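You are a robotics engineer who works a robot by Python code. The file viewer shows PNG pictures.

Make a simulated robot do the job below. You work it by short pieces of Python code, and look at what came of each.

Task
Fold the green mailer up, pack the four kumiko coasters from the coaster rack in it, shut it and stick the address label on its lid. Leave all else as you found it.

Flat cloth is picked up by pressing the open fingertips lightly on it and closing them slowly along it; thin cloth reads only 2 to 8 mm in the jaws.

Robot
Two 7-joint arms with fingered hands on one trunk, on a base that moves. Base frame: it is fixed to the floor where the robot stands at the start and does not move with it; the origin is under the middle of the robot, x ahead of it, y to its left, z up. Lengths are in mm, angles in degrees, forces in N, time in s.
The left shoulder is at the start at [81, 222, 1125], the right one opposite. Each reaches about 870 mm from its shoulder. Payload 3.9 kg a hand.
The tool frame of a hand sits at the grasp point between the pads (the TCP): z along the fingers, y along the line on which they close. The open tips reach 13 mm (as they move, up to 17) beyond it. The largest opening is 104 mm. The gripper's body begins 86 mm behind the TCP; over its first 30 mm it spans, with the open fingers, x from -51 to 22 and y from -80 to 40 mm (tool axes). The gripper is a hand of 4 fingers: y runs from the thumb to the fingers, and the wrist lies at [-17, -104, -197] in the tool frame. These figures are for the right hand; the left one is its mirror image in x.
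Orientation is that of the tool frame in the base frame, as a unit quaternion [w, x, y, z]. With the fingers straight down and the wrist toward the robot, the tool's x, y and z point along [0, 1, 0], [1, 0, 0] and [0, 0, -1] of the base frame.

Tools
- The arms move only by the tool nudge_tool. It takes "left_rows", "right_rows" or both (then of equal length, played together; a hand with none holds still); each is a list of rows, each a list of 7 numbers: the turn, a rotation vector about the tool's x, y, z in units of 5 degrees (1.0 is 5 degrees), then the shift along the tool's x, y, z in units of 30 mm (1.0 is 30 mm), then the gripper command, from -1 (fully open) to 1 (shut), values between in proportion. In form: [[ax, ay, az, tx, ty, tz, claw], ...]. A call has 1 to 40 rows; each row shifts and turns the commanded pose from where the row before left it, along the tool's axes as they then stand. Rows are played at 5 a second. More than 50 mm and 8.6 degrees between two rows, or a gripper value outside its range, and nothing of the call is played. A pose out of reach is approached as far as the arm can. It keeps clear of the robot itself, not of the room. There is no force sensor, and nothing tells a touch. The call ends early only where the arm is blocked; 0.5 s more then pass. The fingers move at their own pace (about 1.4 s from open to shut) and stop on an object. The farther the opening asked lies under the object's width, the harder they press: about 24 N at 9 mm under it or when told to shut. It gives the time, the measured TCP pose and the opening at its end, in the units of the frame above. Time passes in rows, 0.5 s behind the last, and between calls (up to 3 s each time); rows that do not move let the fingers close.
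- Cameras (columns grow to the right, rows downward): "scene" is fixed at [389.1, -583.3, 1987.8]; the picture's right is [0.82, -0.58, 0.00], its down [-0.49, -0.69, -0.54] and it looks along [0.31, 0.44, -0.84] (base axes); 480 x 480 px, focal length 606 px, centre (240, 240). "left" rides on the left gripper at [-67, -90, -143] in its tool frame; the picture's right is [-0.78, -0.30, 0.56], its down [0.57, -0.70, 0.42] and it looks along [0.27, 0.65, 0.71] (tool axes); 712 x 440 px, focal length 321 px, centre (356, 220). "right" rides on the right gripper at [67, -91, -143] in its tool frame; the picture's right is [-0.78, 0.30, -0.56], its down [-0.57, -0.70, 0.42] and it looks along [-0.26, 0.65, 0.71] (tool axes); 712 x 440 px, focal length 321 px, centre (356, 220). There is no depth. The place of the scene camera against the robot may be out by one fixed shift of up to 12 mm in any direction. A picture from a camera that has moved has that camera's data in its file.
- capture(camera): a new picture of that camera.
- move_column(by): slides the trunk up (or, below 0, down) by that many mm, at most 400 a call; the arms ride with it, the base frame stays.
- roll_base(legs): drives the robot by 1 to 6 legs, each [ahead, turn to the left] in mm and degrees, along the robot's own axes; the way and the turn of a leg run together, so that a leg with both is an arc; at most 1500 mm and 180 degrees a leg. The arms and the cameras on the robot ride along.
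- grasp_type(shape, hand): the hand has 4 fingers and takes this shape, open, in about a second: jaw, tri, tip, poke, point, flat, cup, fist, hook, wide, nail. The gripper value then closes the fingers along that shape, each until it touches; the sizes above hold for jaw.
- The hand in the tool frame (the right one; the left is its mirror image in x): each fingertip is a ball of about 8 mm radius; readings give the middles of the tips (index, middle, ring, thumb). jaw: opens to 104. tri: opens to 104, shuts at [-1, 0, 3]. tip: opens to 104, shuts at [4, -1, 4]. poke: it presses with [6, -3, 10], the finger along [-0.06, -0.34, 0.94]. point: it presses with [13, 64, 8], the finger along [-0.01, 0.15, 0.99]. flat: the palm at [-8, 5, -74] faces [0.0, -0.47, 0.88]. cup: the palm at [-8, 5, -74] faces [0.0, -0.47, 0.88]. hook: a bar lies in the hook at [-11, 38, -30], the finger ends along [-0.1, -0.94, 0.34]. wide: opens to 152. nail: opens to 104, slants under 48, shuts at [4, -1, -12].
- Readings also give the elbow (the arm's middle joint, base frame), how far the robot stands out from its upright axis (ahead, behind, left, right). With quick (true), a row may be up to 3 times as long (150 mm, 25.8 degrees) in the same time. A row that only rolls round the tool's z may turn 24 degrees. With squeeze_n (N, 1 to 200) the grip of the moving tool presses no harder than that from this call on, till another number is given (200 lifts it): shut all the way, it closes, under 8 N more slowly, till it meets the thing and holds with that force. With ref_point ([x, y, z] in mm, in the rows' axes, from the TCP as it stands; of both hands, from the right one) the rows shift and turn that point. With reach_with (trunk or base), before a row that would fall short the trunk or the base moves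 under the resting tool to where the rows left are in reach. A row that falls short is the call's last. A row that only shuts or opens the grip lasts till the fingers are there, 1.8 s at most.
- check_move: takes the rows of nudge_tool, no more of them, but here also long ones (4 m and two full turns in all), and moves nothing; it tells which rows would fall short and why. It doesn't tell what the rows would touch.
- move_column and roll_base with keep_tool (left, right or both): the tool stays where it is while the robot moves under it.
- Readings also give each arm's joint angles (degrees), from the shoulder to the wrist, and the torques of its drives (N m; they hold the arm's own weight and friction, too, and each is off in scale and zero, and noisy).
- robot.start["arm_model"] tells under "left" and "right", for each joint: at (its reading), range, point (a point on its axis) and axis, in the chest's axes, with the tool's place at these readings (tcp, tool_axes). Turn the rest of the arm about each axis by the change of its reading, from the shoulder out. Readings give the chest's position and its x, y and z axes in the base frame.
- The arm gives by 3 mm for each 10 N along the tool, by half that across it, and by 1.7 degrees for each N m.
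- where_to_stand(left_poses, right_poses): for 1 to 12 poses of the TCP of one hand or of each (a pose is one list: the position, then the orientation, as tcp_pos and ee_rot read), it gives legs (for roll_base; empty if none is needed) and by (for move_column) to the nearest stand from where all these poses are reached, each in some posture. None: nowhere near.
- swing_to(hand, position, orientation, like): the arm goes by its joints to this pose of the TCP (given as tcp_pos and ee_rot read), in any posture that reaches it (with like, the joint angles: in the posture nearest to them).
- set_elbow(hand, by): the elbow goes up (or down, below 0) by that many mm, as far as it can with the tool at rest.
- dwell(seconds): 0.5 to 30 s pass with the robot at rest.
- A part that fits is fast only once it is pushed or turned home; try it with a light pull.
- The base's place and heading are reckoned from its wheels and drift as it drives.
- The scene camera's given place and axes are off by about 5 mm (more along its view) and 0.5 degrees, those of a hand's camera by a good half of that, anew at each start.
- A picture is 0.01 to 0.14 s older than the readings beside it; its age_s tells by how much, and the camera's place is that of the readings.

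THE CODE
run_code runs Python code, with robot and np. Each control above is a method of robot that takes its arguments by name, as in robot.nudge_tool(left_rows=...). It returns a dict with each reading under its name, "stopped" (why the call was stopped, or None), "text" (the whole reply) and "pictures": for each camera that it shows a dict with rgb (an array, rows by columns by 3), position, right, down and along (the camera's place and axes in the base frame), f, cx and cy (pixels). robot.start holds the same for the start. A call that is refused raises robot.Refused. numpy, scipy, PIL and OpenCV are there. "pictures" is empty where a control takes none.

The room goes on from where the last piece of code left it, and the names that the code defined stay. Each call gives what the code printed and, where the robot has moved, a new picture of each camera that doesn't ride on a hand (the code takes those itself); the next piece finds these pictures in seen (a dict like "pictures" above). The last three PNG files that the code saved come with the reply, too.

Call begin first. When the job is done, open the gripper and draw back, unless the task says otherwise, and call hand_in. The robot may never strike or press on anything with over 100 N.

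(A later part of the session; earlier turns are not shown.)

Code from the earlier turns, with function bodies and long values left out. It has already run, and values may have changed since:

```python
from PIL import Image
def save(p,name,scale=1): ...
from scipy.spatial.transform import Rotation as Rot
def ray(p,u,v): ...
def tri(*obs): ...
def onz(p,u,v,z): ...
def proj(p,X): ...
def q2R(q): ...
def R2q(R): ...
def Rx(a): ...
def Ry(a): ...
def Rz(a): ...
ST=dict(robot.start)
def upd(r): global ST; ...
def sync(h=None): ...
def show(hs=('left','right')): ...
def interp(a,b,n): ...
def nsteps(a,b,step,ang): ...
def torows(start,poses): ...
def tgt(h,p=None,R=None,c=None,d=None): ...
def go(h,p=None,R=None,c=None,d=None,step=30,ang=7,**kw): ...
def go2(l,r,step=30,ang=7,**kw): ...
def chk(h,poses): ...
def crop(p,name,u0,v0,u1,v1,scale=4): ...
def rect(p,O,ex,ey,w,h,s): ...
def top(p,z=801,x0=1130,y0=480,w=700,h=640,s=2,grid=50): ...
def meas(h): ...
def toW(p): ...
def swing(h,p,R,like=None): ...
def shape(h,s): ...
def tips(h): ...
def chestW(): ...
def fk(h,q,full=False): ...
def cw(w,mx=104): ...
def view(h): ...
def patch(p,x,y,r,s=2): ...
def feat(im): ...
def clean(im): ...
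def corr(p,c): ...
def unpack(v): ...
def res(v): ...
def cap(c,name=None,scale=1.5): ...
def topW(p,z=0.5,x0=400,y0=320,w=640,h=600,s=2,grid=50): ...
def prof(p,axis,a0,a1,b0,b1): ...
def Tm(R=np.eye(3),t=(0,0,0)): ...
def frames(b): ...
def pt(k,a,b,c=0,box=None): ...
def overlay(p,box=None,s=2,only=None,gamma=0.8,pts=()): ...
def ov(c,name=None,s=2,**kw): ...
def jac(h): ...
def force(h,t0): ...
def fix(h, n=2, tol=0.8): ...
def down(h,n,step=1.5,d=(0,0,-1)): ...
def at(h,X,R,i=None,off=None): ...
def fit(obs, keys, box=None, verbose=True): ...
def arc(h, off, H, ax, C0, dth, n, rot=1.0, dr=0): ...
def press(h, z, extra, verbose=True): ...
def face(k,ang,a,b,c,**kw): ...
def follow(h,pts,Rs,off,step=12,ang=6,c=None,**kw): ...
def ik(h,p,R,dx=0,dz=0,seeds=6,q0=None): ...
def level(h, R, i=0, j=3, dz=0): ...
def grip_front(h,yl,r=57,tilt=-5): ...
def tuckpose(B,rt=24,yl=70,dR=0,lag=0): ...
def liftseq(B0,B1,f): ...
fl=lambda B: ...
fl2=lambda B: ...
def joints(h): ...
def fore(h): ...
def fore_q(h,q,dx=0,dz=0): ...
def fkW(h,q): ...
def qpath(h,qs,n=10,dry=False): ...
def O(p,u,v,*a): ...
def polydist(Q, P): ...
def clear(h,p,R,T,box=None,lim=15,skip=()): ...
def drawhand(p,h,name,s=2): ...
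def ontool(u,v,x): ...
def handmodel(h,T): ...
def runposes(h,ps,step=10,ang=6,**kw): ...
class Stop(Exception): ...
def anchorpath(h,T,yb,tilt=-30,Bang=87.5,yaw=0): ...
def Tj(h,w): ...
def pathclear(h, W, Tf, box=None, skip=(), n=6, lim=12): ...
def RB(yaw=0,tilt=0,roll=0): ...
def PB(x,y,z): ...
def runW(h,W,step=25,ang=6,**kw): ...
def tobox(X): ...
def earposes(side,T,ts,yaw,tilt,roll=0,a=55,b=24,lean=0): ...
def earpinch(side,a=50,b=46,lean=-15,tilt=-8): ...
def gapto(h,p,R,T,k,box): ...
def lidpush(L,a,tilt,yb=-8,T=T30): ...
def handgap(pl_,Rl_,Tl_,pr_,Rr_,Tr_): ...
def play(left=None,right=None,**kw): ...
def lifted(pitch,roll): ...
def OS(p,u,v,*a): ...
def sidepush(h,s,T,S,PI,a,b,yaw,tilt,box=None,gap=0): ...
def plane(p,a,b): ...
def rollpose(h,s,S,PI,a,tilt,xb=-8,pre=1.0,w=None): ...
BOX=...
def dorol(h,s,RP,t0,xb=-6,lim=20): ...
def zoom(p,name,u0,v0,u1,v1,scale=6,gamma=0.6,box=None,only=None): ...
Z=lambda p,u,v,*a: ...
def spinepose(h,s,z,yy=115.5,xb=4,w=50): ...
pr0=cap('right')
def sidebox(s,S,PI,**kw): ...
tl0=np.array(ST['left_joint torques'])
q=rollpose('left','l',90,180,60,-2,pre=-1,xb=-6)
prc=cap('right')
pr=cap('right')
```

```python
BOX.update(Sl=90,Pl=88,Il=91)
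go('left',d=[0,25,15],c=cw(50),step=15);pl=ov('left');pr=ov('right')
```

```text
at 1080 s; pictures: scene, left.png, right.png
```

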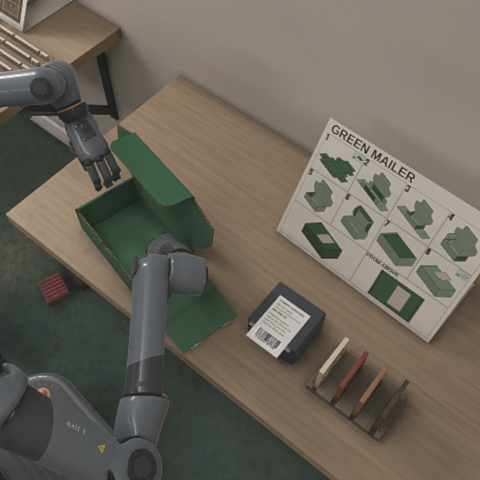

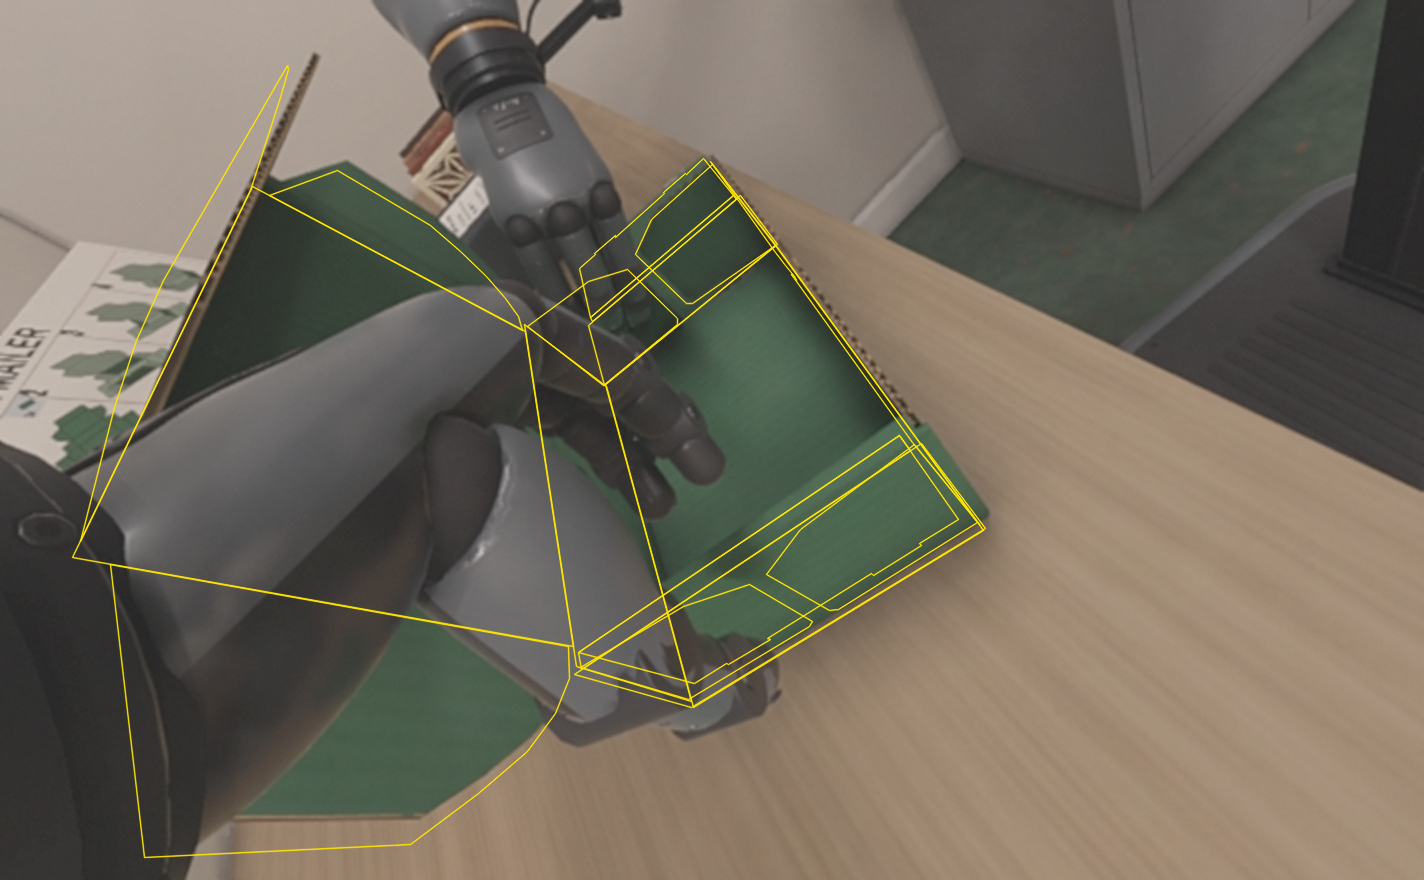

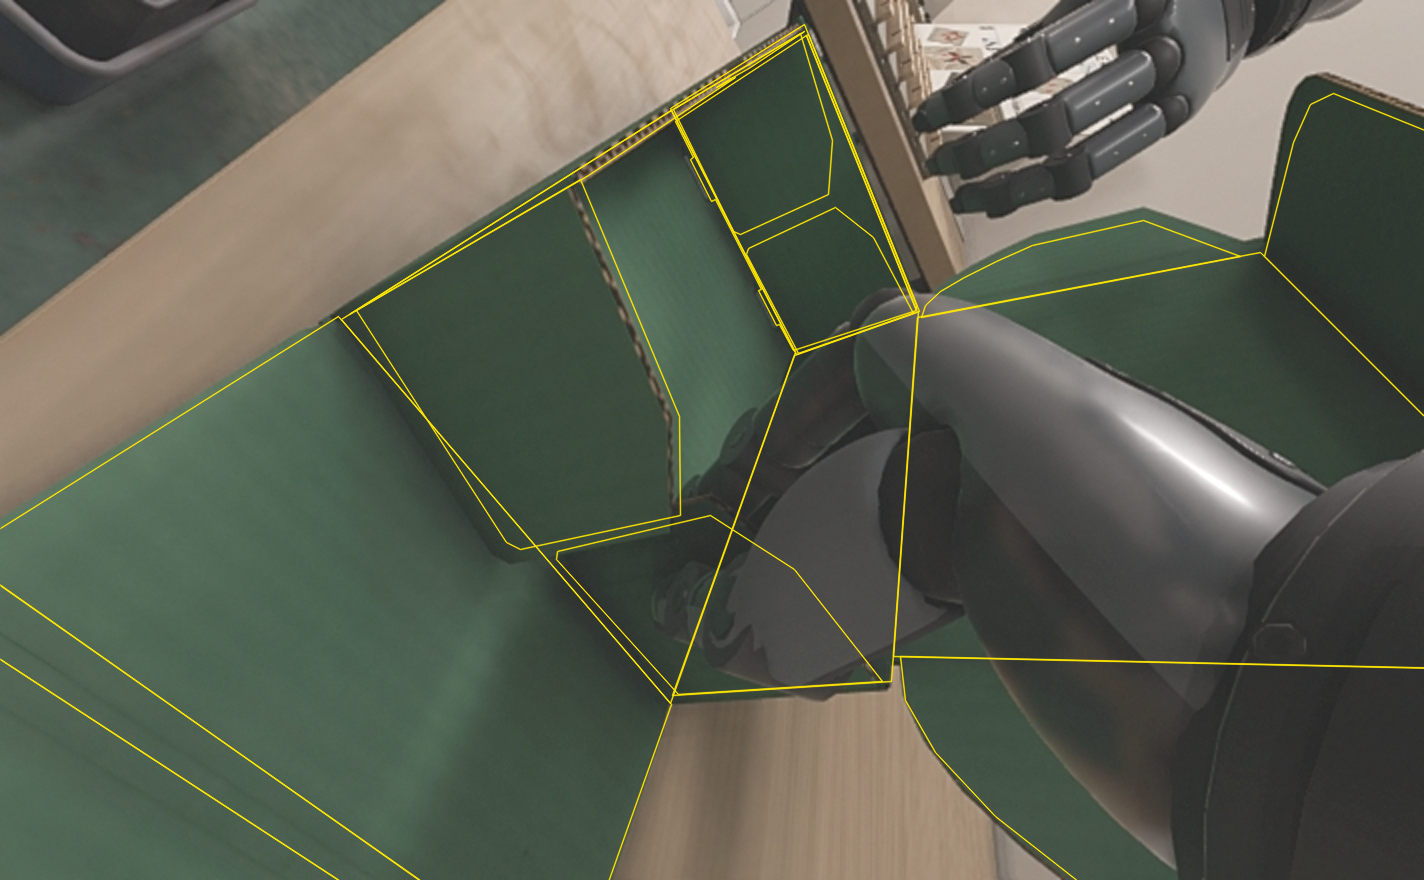

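```python
BOX=fit([O(pl,990,514,'Sl',0,77.5,-1.4),O(pl,930,424,'Sl',77.2,77.5,-1.4),O(pr,320,322,'Sr',0,-77.5,0),O(pr,668,702,'Sr',0,77.5),O(pr,798,16,'Sl',77.2,77.5),O(pl,710,157,'F',76.5,118),O(pr,572,186,'F',76.5,118),O(pl,346,161,'Wr',67.5,118.5),O(pr,1144,208,'Wl',67.5,-118.5),O(pl,315,54,'T',66,-92),O(pr,1310,76,'T',66,92)],['x','y','yaw','F','L','T'])
def spinepress(h,s,Fmax=30,yy=119.5,hold=15,z0=97):
    g=1 if s=='l' else -1
    T=np.array(ST[h+'_fingertips']);R=RB(-g*90,0);ey=Rz(BOX['yaw'])[:,1]
    v=R@(T[0]-T[2]);a=np.arctan2(v[2],abs(v@Rz(BOX['yaw'])[:,0]))*0.5;R=Rot.from_rotvec(-ey*a).as_matrix()@R
    P=PB(4,g*yy,z0)-R@T[1];go(h,p=P+[0,0,10],R=R,step=14);go(h,p=P,step=5);fix(h);print(tobox(tips(h)).tolist())
    t0=np.array(ST[h+'_joint torques'])
    for i in range(16):
        y=abs(tobox(tips(h))[:2,1].mean())
        go(h,d=np.array([0,0,-3.])+g*ey*np.clip(116.5-y,0,2),step=3);F=force(h,t0);print(i,F,tobox(tips(h))[:3,1:].round(1).tolist())
        if np.linalg.norm(F)>Fmax or y<111: break
    if hold: upd(robot.dwell(seconds=hold))
    return t0
spinepress('left','l',hold=0)
pr0=cap('right');zoom(pr0,'a.png',310,0,500,190,6,0.5)
```

```text
{'x': -31.8, 'y': -0.8, 'yaw': -7.1, 'F': 92.0, 'L': -7.4, 'T': 84.8} res [ 0.7  0.5 -0.6  1.3 -1.3 -0.8 -0.9  4.   0.1 -0.7 -1.   0.5  1.7 -1.4 -1.2  0.1 -0.7 -2.2 -1.3  1.4 -0.5 -0.8]
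[[-17.977232660044077, 119.23579456989711, 96.93212393179932], [3.391286396075655, 118.9600308288752, 98.13642775865749], [24.45621518039755, 118.78556657940064, 99.25371802403262], [-7.578118852088614, 185.79582582684418, 98.7183688991591]]
0 [-0.3  0.8  0.3] [[120.9, 94.6], [120.7, 95.8], [120.6, 97.0]]
1 [-1.3  0.5  0.5] [[119.5, 89.4], [119.3, 90.6], [119.1, 91.8]]
2 [ 0.4 -0.   2.6] [[120.4, 91.1], [118.6, 89.8], [118.4, 92.6]]
3 [-1.3  1.5  9.9] [[120.2, 90.7], [119.3, 89.9], [118.1, 92.1]]
4 [-2.9  2.4 15.4] [[122.3, 90.2], [121.4, 89.4], [120.3, 91.6]]
5 [-3.9  4.5 20.8] [[122.2, 90.2], [121.3, 89.5], [120.1, 91.8]]
6 [-0.8  3.4 22.4] [[119.6, 91.4], [119.5, 90.0], [117.7, 91.5]]
7 [-4.   4.8 27.9] [[119.1, 89.3], [119.9, 90.1], [118.0, 91.6]]
8 [-5.3  6.6 34.3] [[119.6, 89.6], [119.6, 89.4], [118.5, 92.0]]
at 1088 s; pictures: scene, a.png
```

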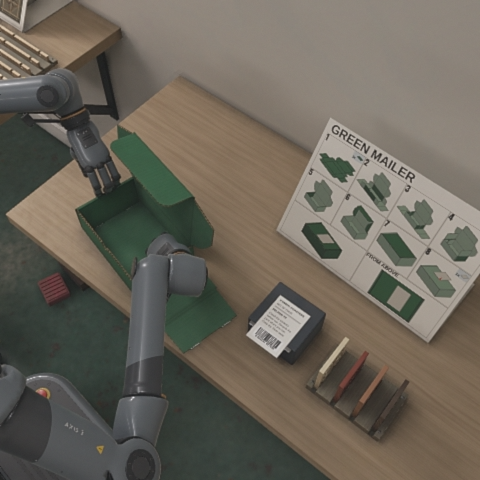

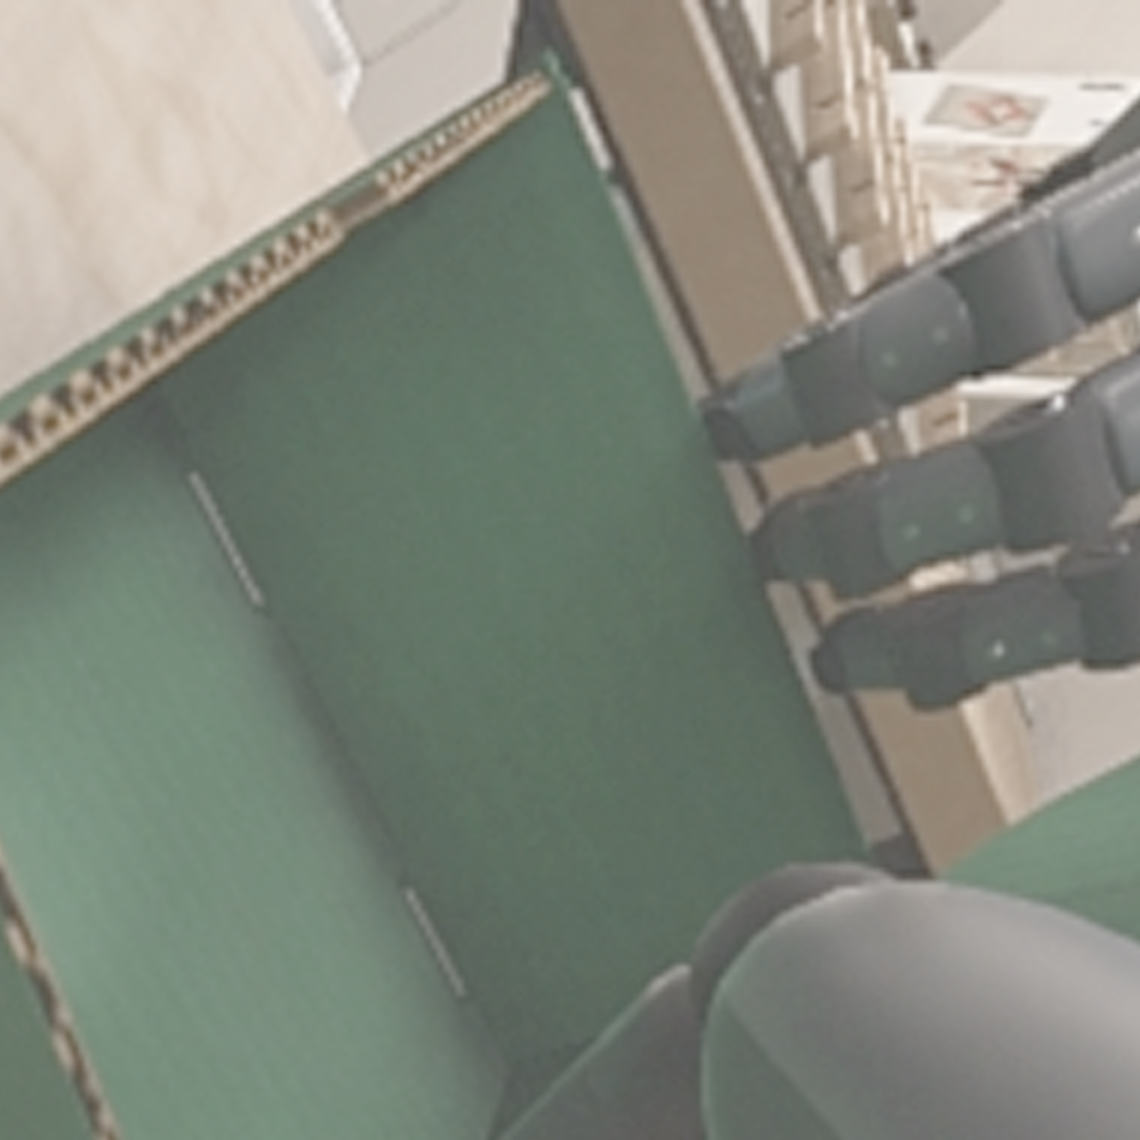

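```python
upd(robot.dwell(seconds=12));go('left',d=[0,0,45],step=6)
go('left',p=[-40,250,150],R=RB(-50,-15),step=25)
go('right',d=[0,0,7],step=4);sync('right');go('right',c=cw(36));go('right')
go('right',d=[-5,-5,60],step=12)
go('right',p=PB(-10,-20,135),R=RB(80,0),step=20)
pr=cap('right');zoom(pr,'a.png',200,60,560,400,3,0.55);pl=ov('left');ps=ov('scene');show()
```

```text
left p [-37.5 252.3 149.5] err [ 2.5  2.3 -0.5] rerr [ 0.2 -0.1 -0.2] w 50.9 q [  2.1  84.4 -13.2 122.4 108.5 -37.6 -38.4]
right p [-45.5 -19.2 134.8] err [-1.3  0.2 -0.2] rerr [-0.4 -0.1  0.3] w 36.1 q [ 32.6  38.  -39.  118.4  61.4 -74.4 -11.6]
t 1110.3 stopped None
at 1110 s; pictures: scene, a.png, left.png, scene.png
```

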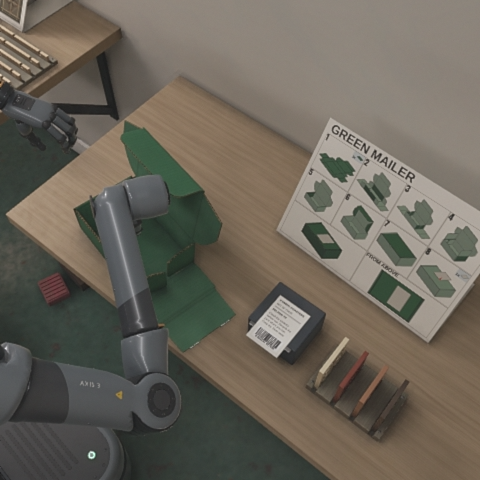

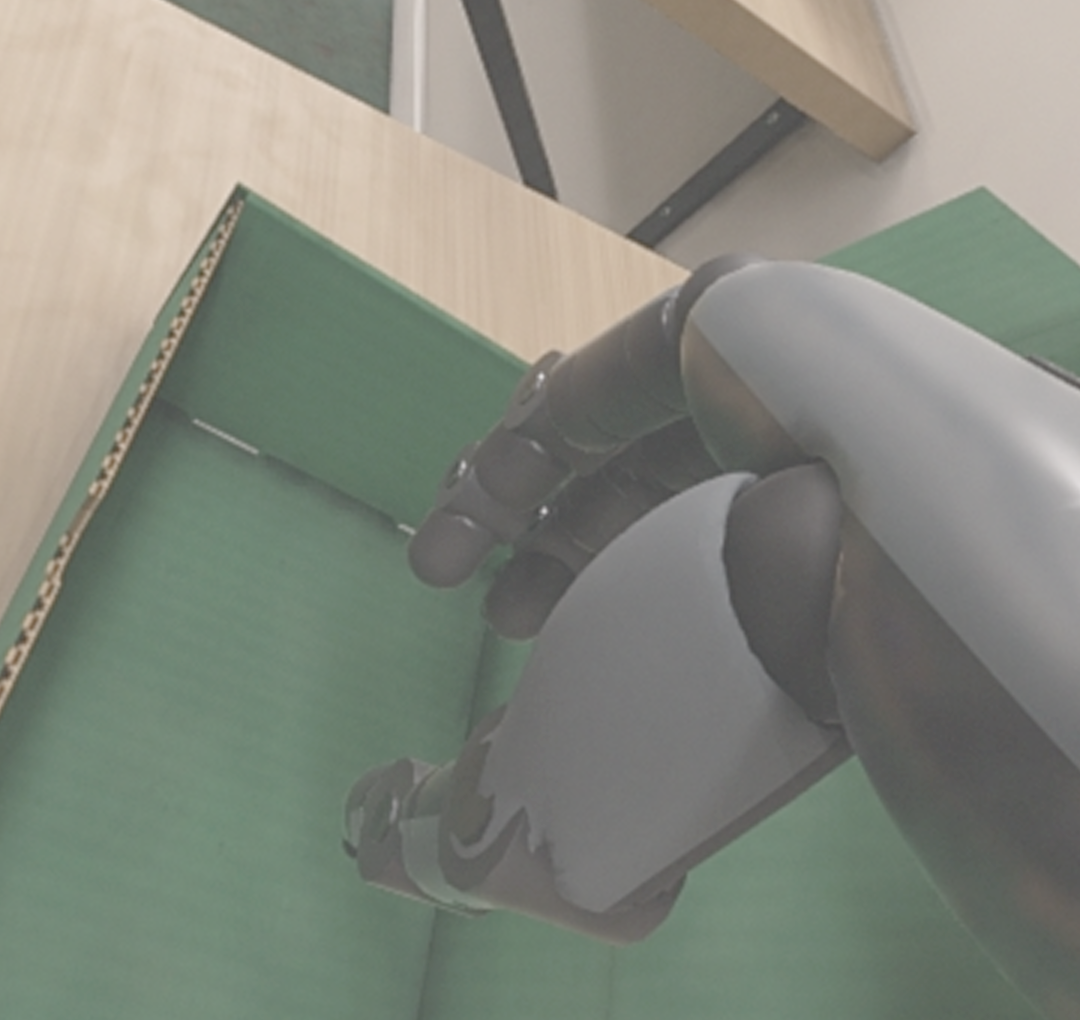

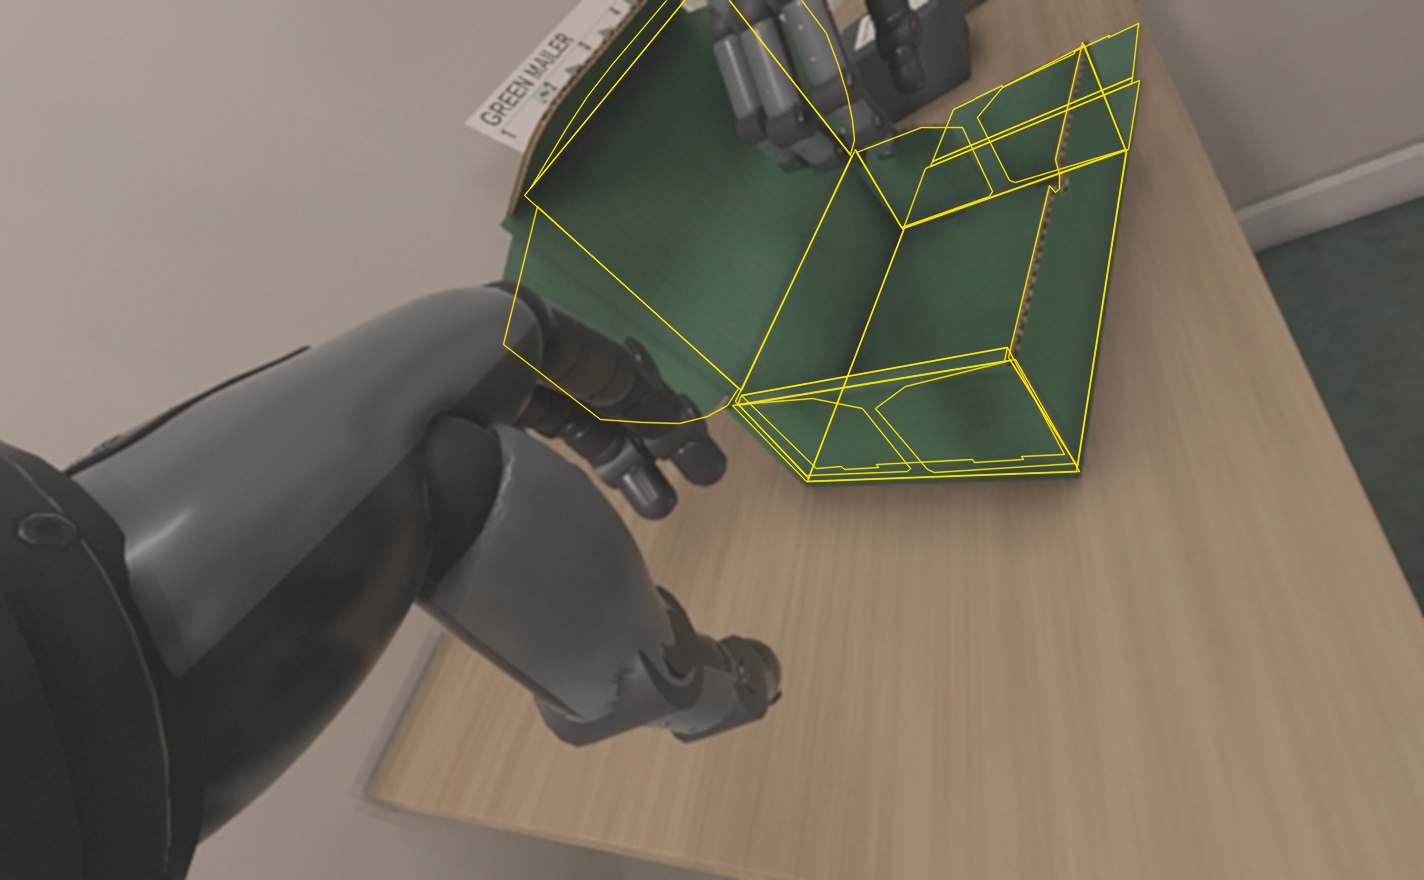

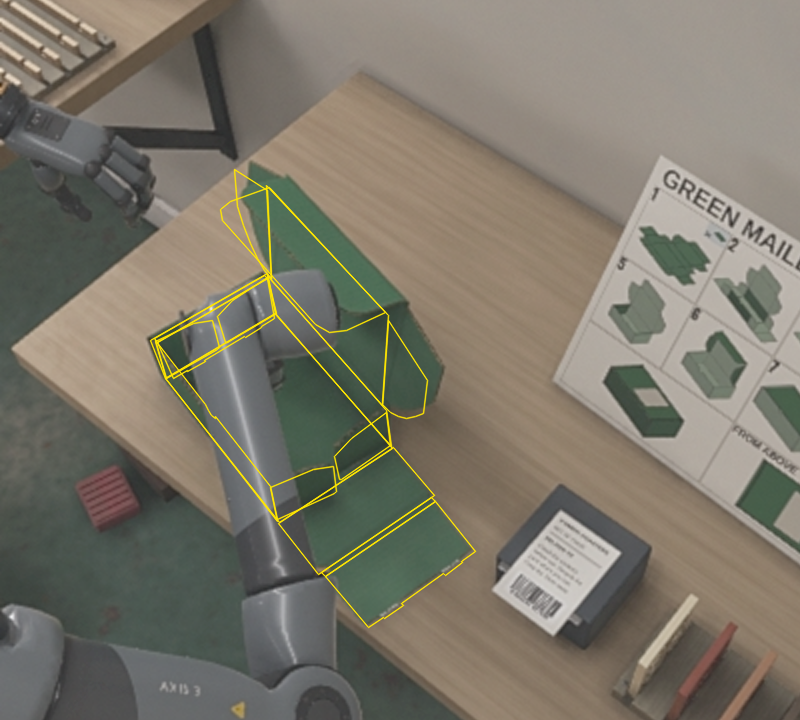

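```python
go('right',p=[-50,-230,150],R=RB(60,-15),step=30)
BOX.update(B=85.5,L=-10)
W=[[meas('left')[0],meas('left')[1],20],[PB(-20,120,135),RB(-10,-5),20],[PB(5,95,125),RB(0,0),20],[PB(12,62,110),RB(0,0),20],[PB(12,62,40),RB(0,0),20]]
pathclear('left',W,lambda w:Tj('left',w));chk('left',W[1:])
runW('left',W[1:3],step=25);plA=cap('left');zoom(plA,'a.png',330,150,600,420,4,0.55)
print(proj(plA,pt('floor',-40,114,1.4)),proj(plA,pt('floor',40,114,1.4)))
```

```text
[-37. 121. 135.] {} ik 0.0 10.0 fore [-194.  153.  287.] elb [-346.  459.  296.]
[-15.  93. 125.] {} ik 0.0 18.9 fore [-163.   97.  289.] elb [-312.  402.  247.]
[-12.  59. 110.] {} ik 0.0 21.6 fore [-163.   79.  271.] elb [-266.  404.  299.]
[-12.  59.  40.] {'Pl': (8, 'ring'), 'Il': (8, 'ring'), 'EBl': (12, 'ring')} ik 0.0 31.7 fore [-160.   63.  205.] elb [-329.  360.  202.]
every row is in reach
left fingertips at the last pose, as now bent (base frame): [[678.0, 206.0, 836.0], [677.0, 227.0, 836.0], [676.0, 248.0, 840.0], [611.0, 212.0, 838.0]]
[439.  386.4] [398.9 297.3]
at 1115 s; pictures: scene, a.png
```

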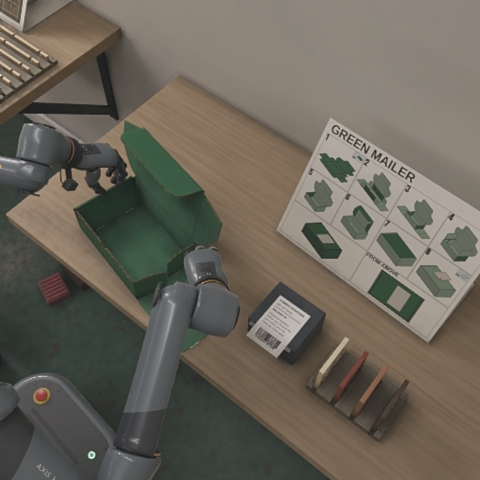

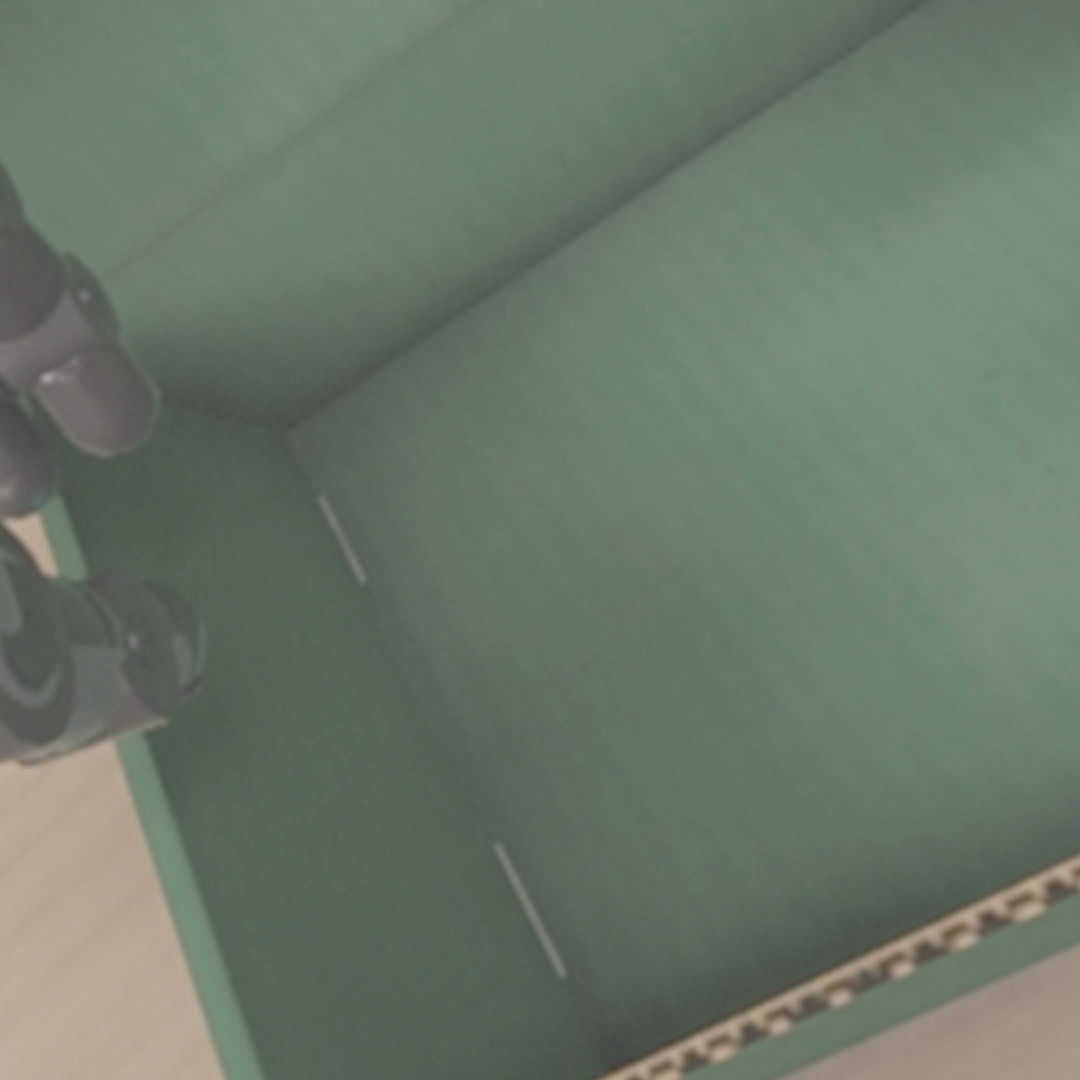

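```python
A=lambda u,v:(plA,330+u/4,150+v/4);Bq=lambda u,v:(pr,200+u/3,60+v/3)
for a,b in [((564,975),(193,421)),((499,845),(258,452)),((363,583),(399,525))]:
    x,r=tri(A(*a),Bq(*b));print(tobox(x),r)
Image.fromarray(overlay(plA,s=2,gamma=0.6)).save('a.png')
```

```text
[-54.2  92.8   5.4] [0.0, 0.0]
[-30.9  92.2   7.5] [0.3, 0.3]
[27.8 93.4  5.6] [0.1, 0.1]
at 1115 s; pictures: a.png
```

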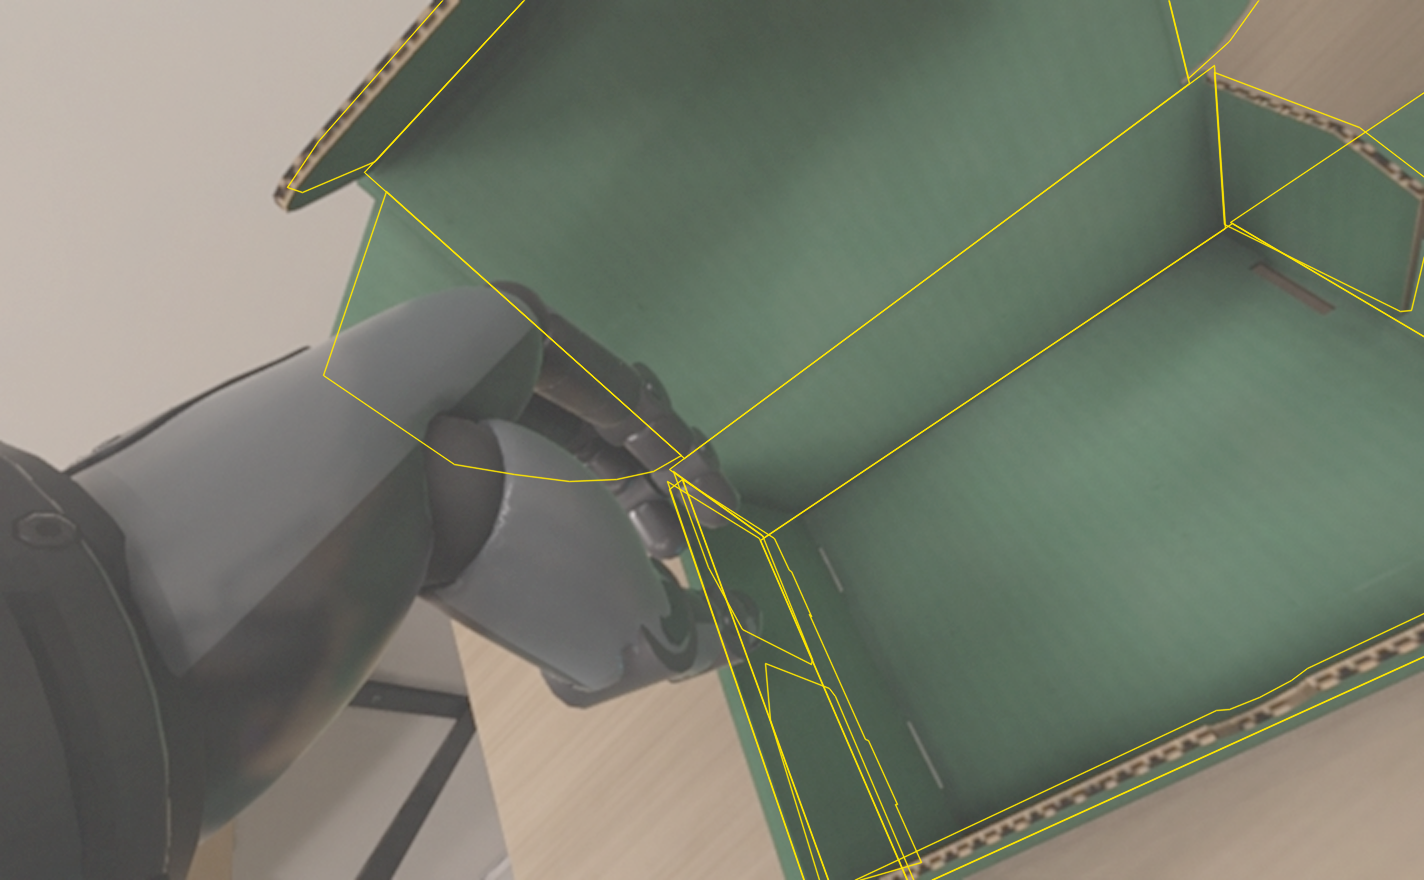

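```python
BOX=fit([O(plA,1212,73,'B',77.2,-118),O(plA,1256,265,'floor',56,-114,1.4),O(plA,1331,310,'floor',25,-114,1.4),O(plA,352,183,'L',149.7,109.7),O(plA,1310,690,'F',76.5,10),O(plA,1218,735,'F',76.5,-10),O(pl,1080,474,'Sl',0,77.5,-1.4),O(pl,803,487,'Sl',0,-77.5,-1.4),O(pl,1085,44,'F',76.5,118),O(pl,502,224,'L',149.7,109.7),O(pl,1138,24,'Ir',74.8,-71)],['x','y','yaw','F','B','L'])
BOX.update(Pl=75,Il=88)
q=rollpose('left','l',90,152,60,-3,pre=-6,xb=2);print(q[2])
runW('left',[[q[0]+[0,0,100],q[1],q[2]]],step=22)
Ro=RB(30,0);Po=PB(35,-12,112)
W=[[meas('right')[0],meas('right')[1],10],[PB(10,-120,135),RB(40,-5),10],[Po,Ro,10]]
pathclear('right',W,lambda w:Tj('right',w));print(handgap(q[0]+[0,0,100],q[1],Tj('left',q[2]),Po,Ro,Tj('right',10)),handgap(q[0],q[1],Tj('left',q[2]),Po,Ro,Tj('right',10)))
```

```text
{'x': -32.8, 'y': 2.0, 'yaw': -7.0, 'F': 90.2, 'B': 86.0, 'L': -10.0} res [-0.7  0.1 -0.9  0.1 -1.6  0.4  2.5  0.1  0.1 -0.1  0.  -1.3  0.9  2.5  1.5  0.3  2.1 -1.4  1.6 -1.5  0.6  0.3]
43.0
[ -37. -118.  135.] {} ik 0.0 13.0 fore [-175. -159.  307.] elb [-387. -409.  210.]
[  0. -14. 112.] {'T': (12, 'palm'), 'L': (6, 'ring')} ik 0.0 29.1 fore [-139.  -46.  281.] elb [-280. -354.  235.]
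35 54
at 1119 s; pictures: scene
```

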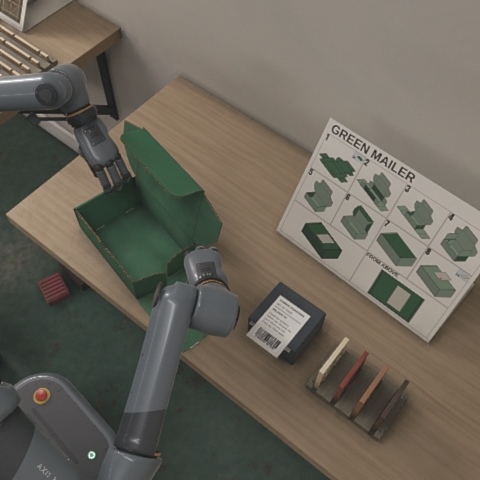

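```python
Po=PB(18,-10,105);print(clear('right',Po,Ro,Tj('right',10)))
runW('right',[W[1],[Po,Ro,10]],step=22)
def tabview(name,c='right',s='l',half=55,scale=10,gamma=0.5):
    g=1 if s=='l' else -1;p=cap(c);u,v=proj(p,pt('floor',-35,g*110,1.4)).astype(int)
    u=int(np.clip(u,half,712-half));v=int(np.clip(v,half,440-half))
    im=overlay(p,s=scale,only=[],gamma=gamma,pts=[pt('floor',x,g*114,1.4) for x in(-62,-19)])[(v-half)*scale:(v+half)*scale,(u-half)*scale:(u+half)*scale]
    Image.fromarray(im).save(name);return p
p0=tabview('t0.png')
fix('left');runW('left',[[q[0]+[0,0,-3],q[1],q[2]]],step=14)
tl0=np.array(ST['left_joint torques'])
bx=dorol('left','l',[(90,163,60,-3,-2),(90,171,60,-2,-2),(90,180,60,-2,-1)],tl0,xb=2)
go('left',c=1.0,squeeze_n=24);print(ST['left_gripper_width'],ST['left_fingertips'],tobox(tips('left')))
p1=tabview('t1.png');save(p1,'r.png',2)
```

```text
{}
163 29.0 30.0 [-0.6  0.7  0.4] [[15.0, 87.0, 23.0], [4.0, 131.0, 23.0]] [ 1.7  0.1 -0.8]
171 20.0 15.5 [ 1.  -1.3 -0.5] [[13.0, 98.0, 20.0], [3.0, 122.0, 21.0]] [ 1.3 -0.1 -0.2]
180 10.0 12.7 [-0.8 -1.7  4.9] [[13.0, 102.0, 18.0], [2.0, 125.0, 19.0]] [ 0.3 -1.4  0.6]
10.3 [[-7.6, 10.6, 3.6], [10.8, 12.3, 3.5], [30.5, 12.4, 0.0], [-0.2, -8.2, 1.1]] [[ -6.1 106.6  17.9]
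 [ 12.3 104.9  18. ]
 [ 32.  104.8  21.5]
 [  1.4 125.5  19.7]]
at 1127 s; pictures: scene, t0.png, t1.png, r.png
```

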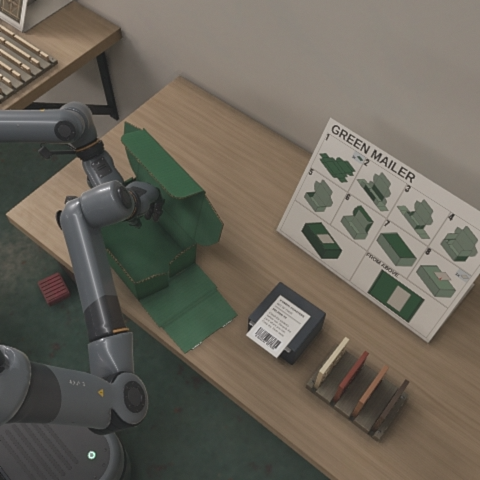

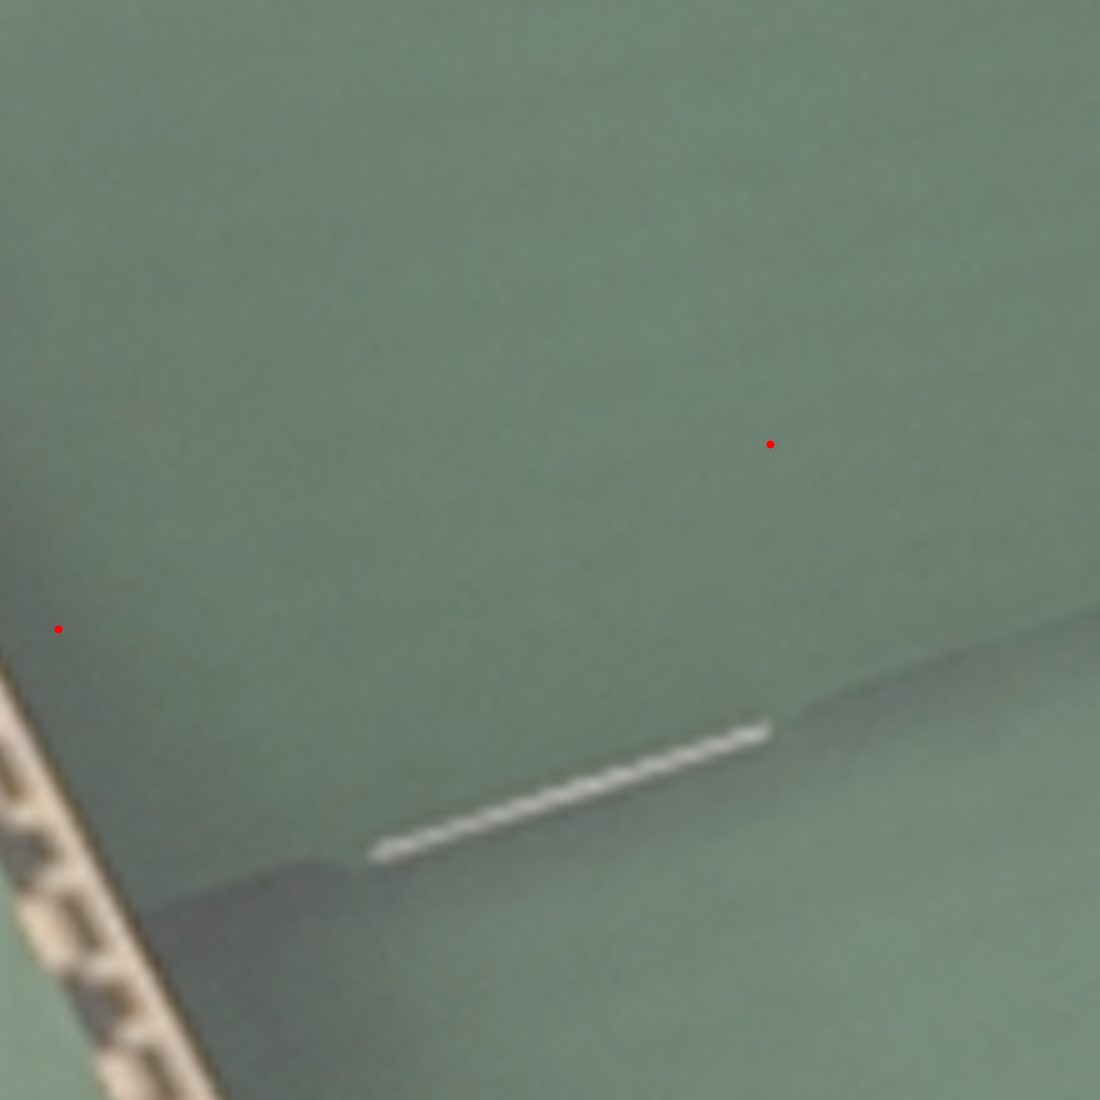

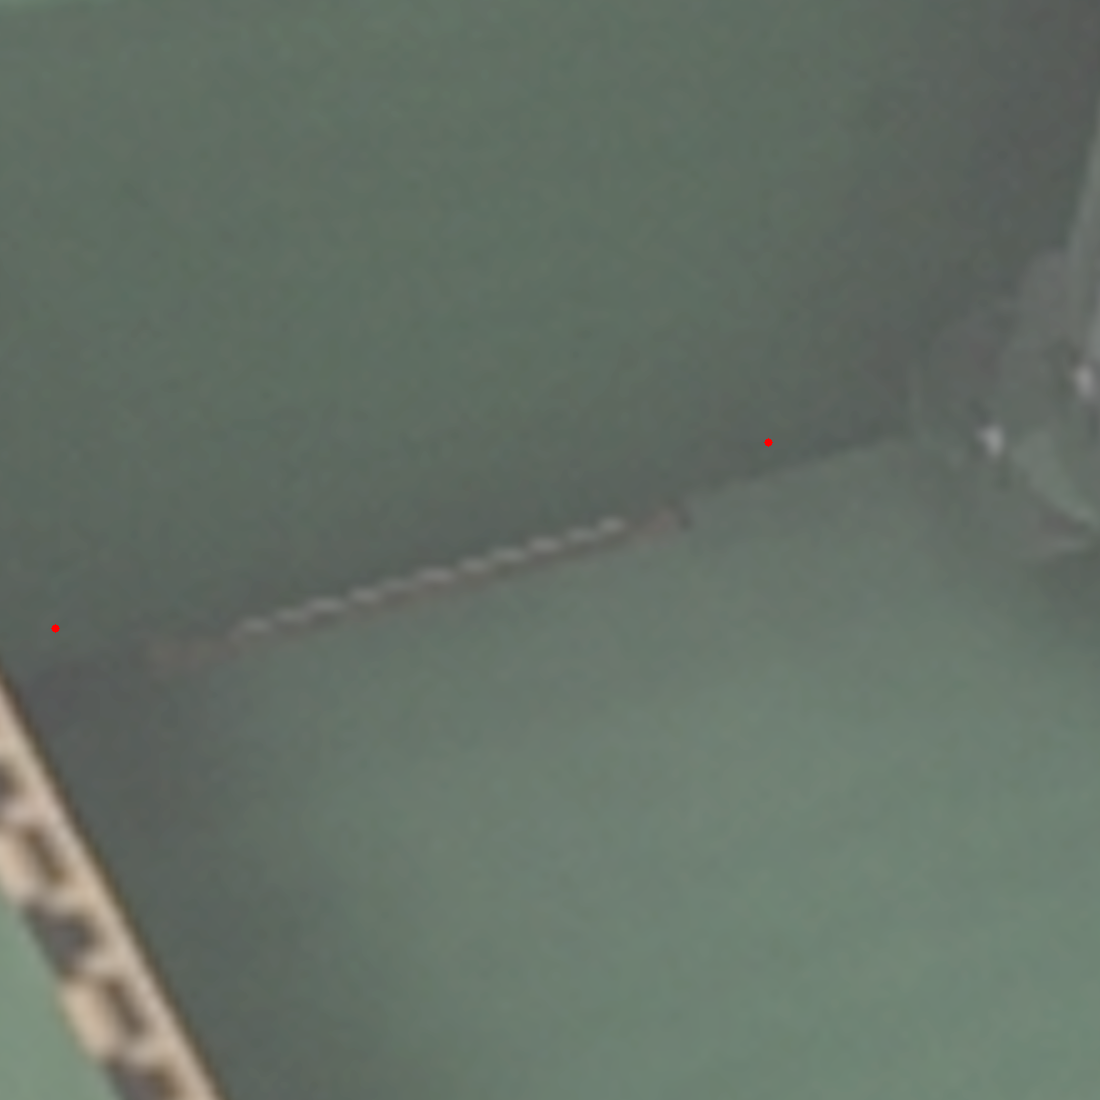

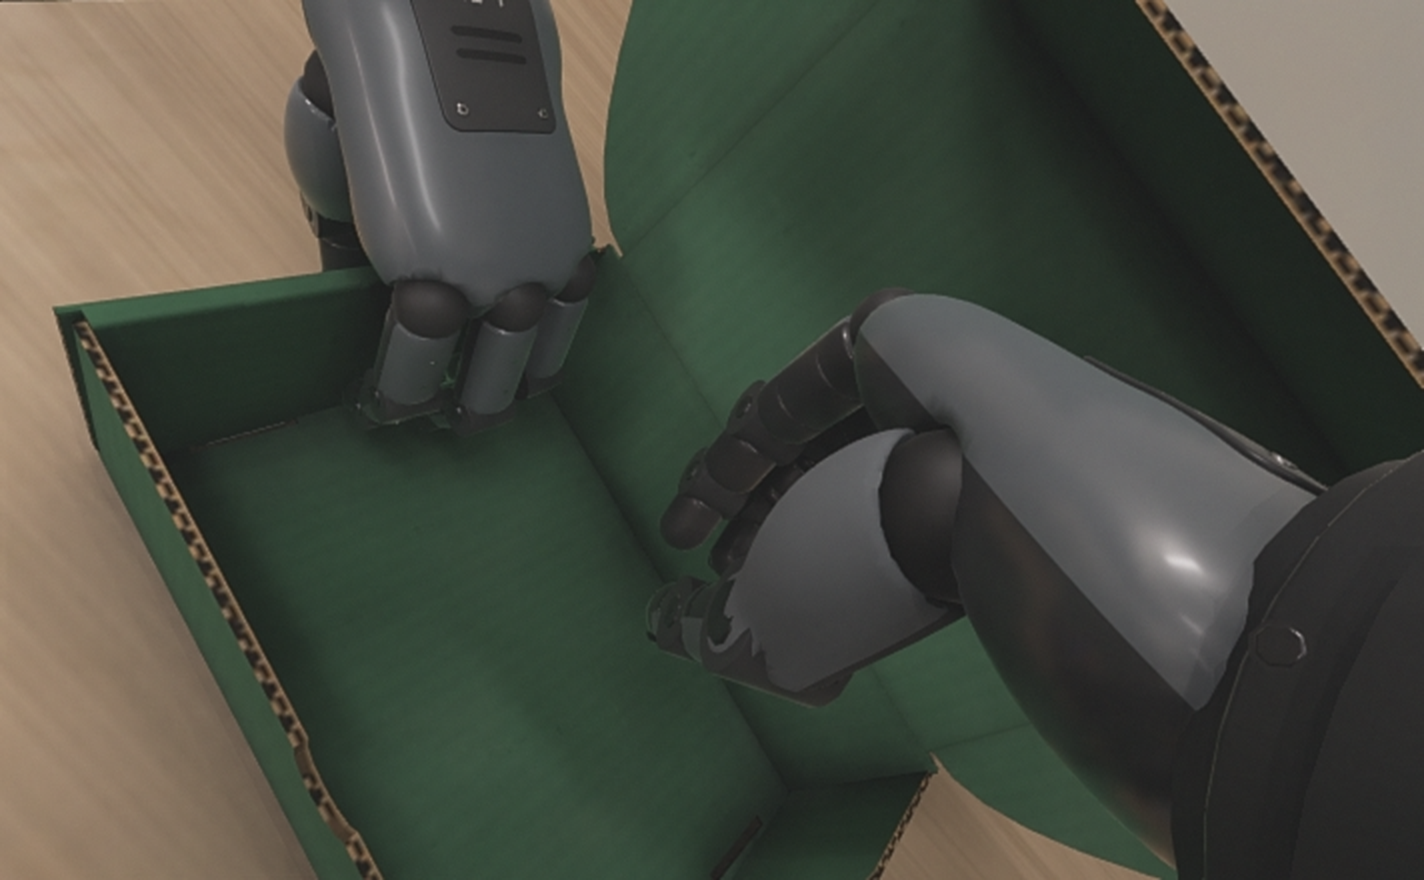

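```python
upd(robot.dwell(seconds=25));show()
print(tobox(tips('left')).round(1).tolist())
p=tabview('t1.png');save(p,'r.png',2)
p=cap('left','l.png',2)
```

```text
left p [-16.9 118.3  21.3] err [-0.2  0.3  0.8] rerr [ 0.  -0.2 -0.2] w 9.7 q [ 35.9  48.3 -46.   95.6  92.4 -66.5 -61.1]
right p [-15.7  -8.1 105.1] err [0.4 2.1 0.1] rerr [-0.3 -0.4  0. ] w 9.0 q [ 25.1  24.5 -45.8 115.1  14.4 -80.7  37. ]
t 1152.3 stopped None
[[-6.0, 106.6, 18.0], [12.3, 105.7, 19.1], [32.0, 106.4, 22.3], [2.5, 126.3, 20.7]]
at 1152 s; pictures: scene, t1.png, r.png, l.png
```

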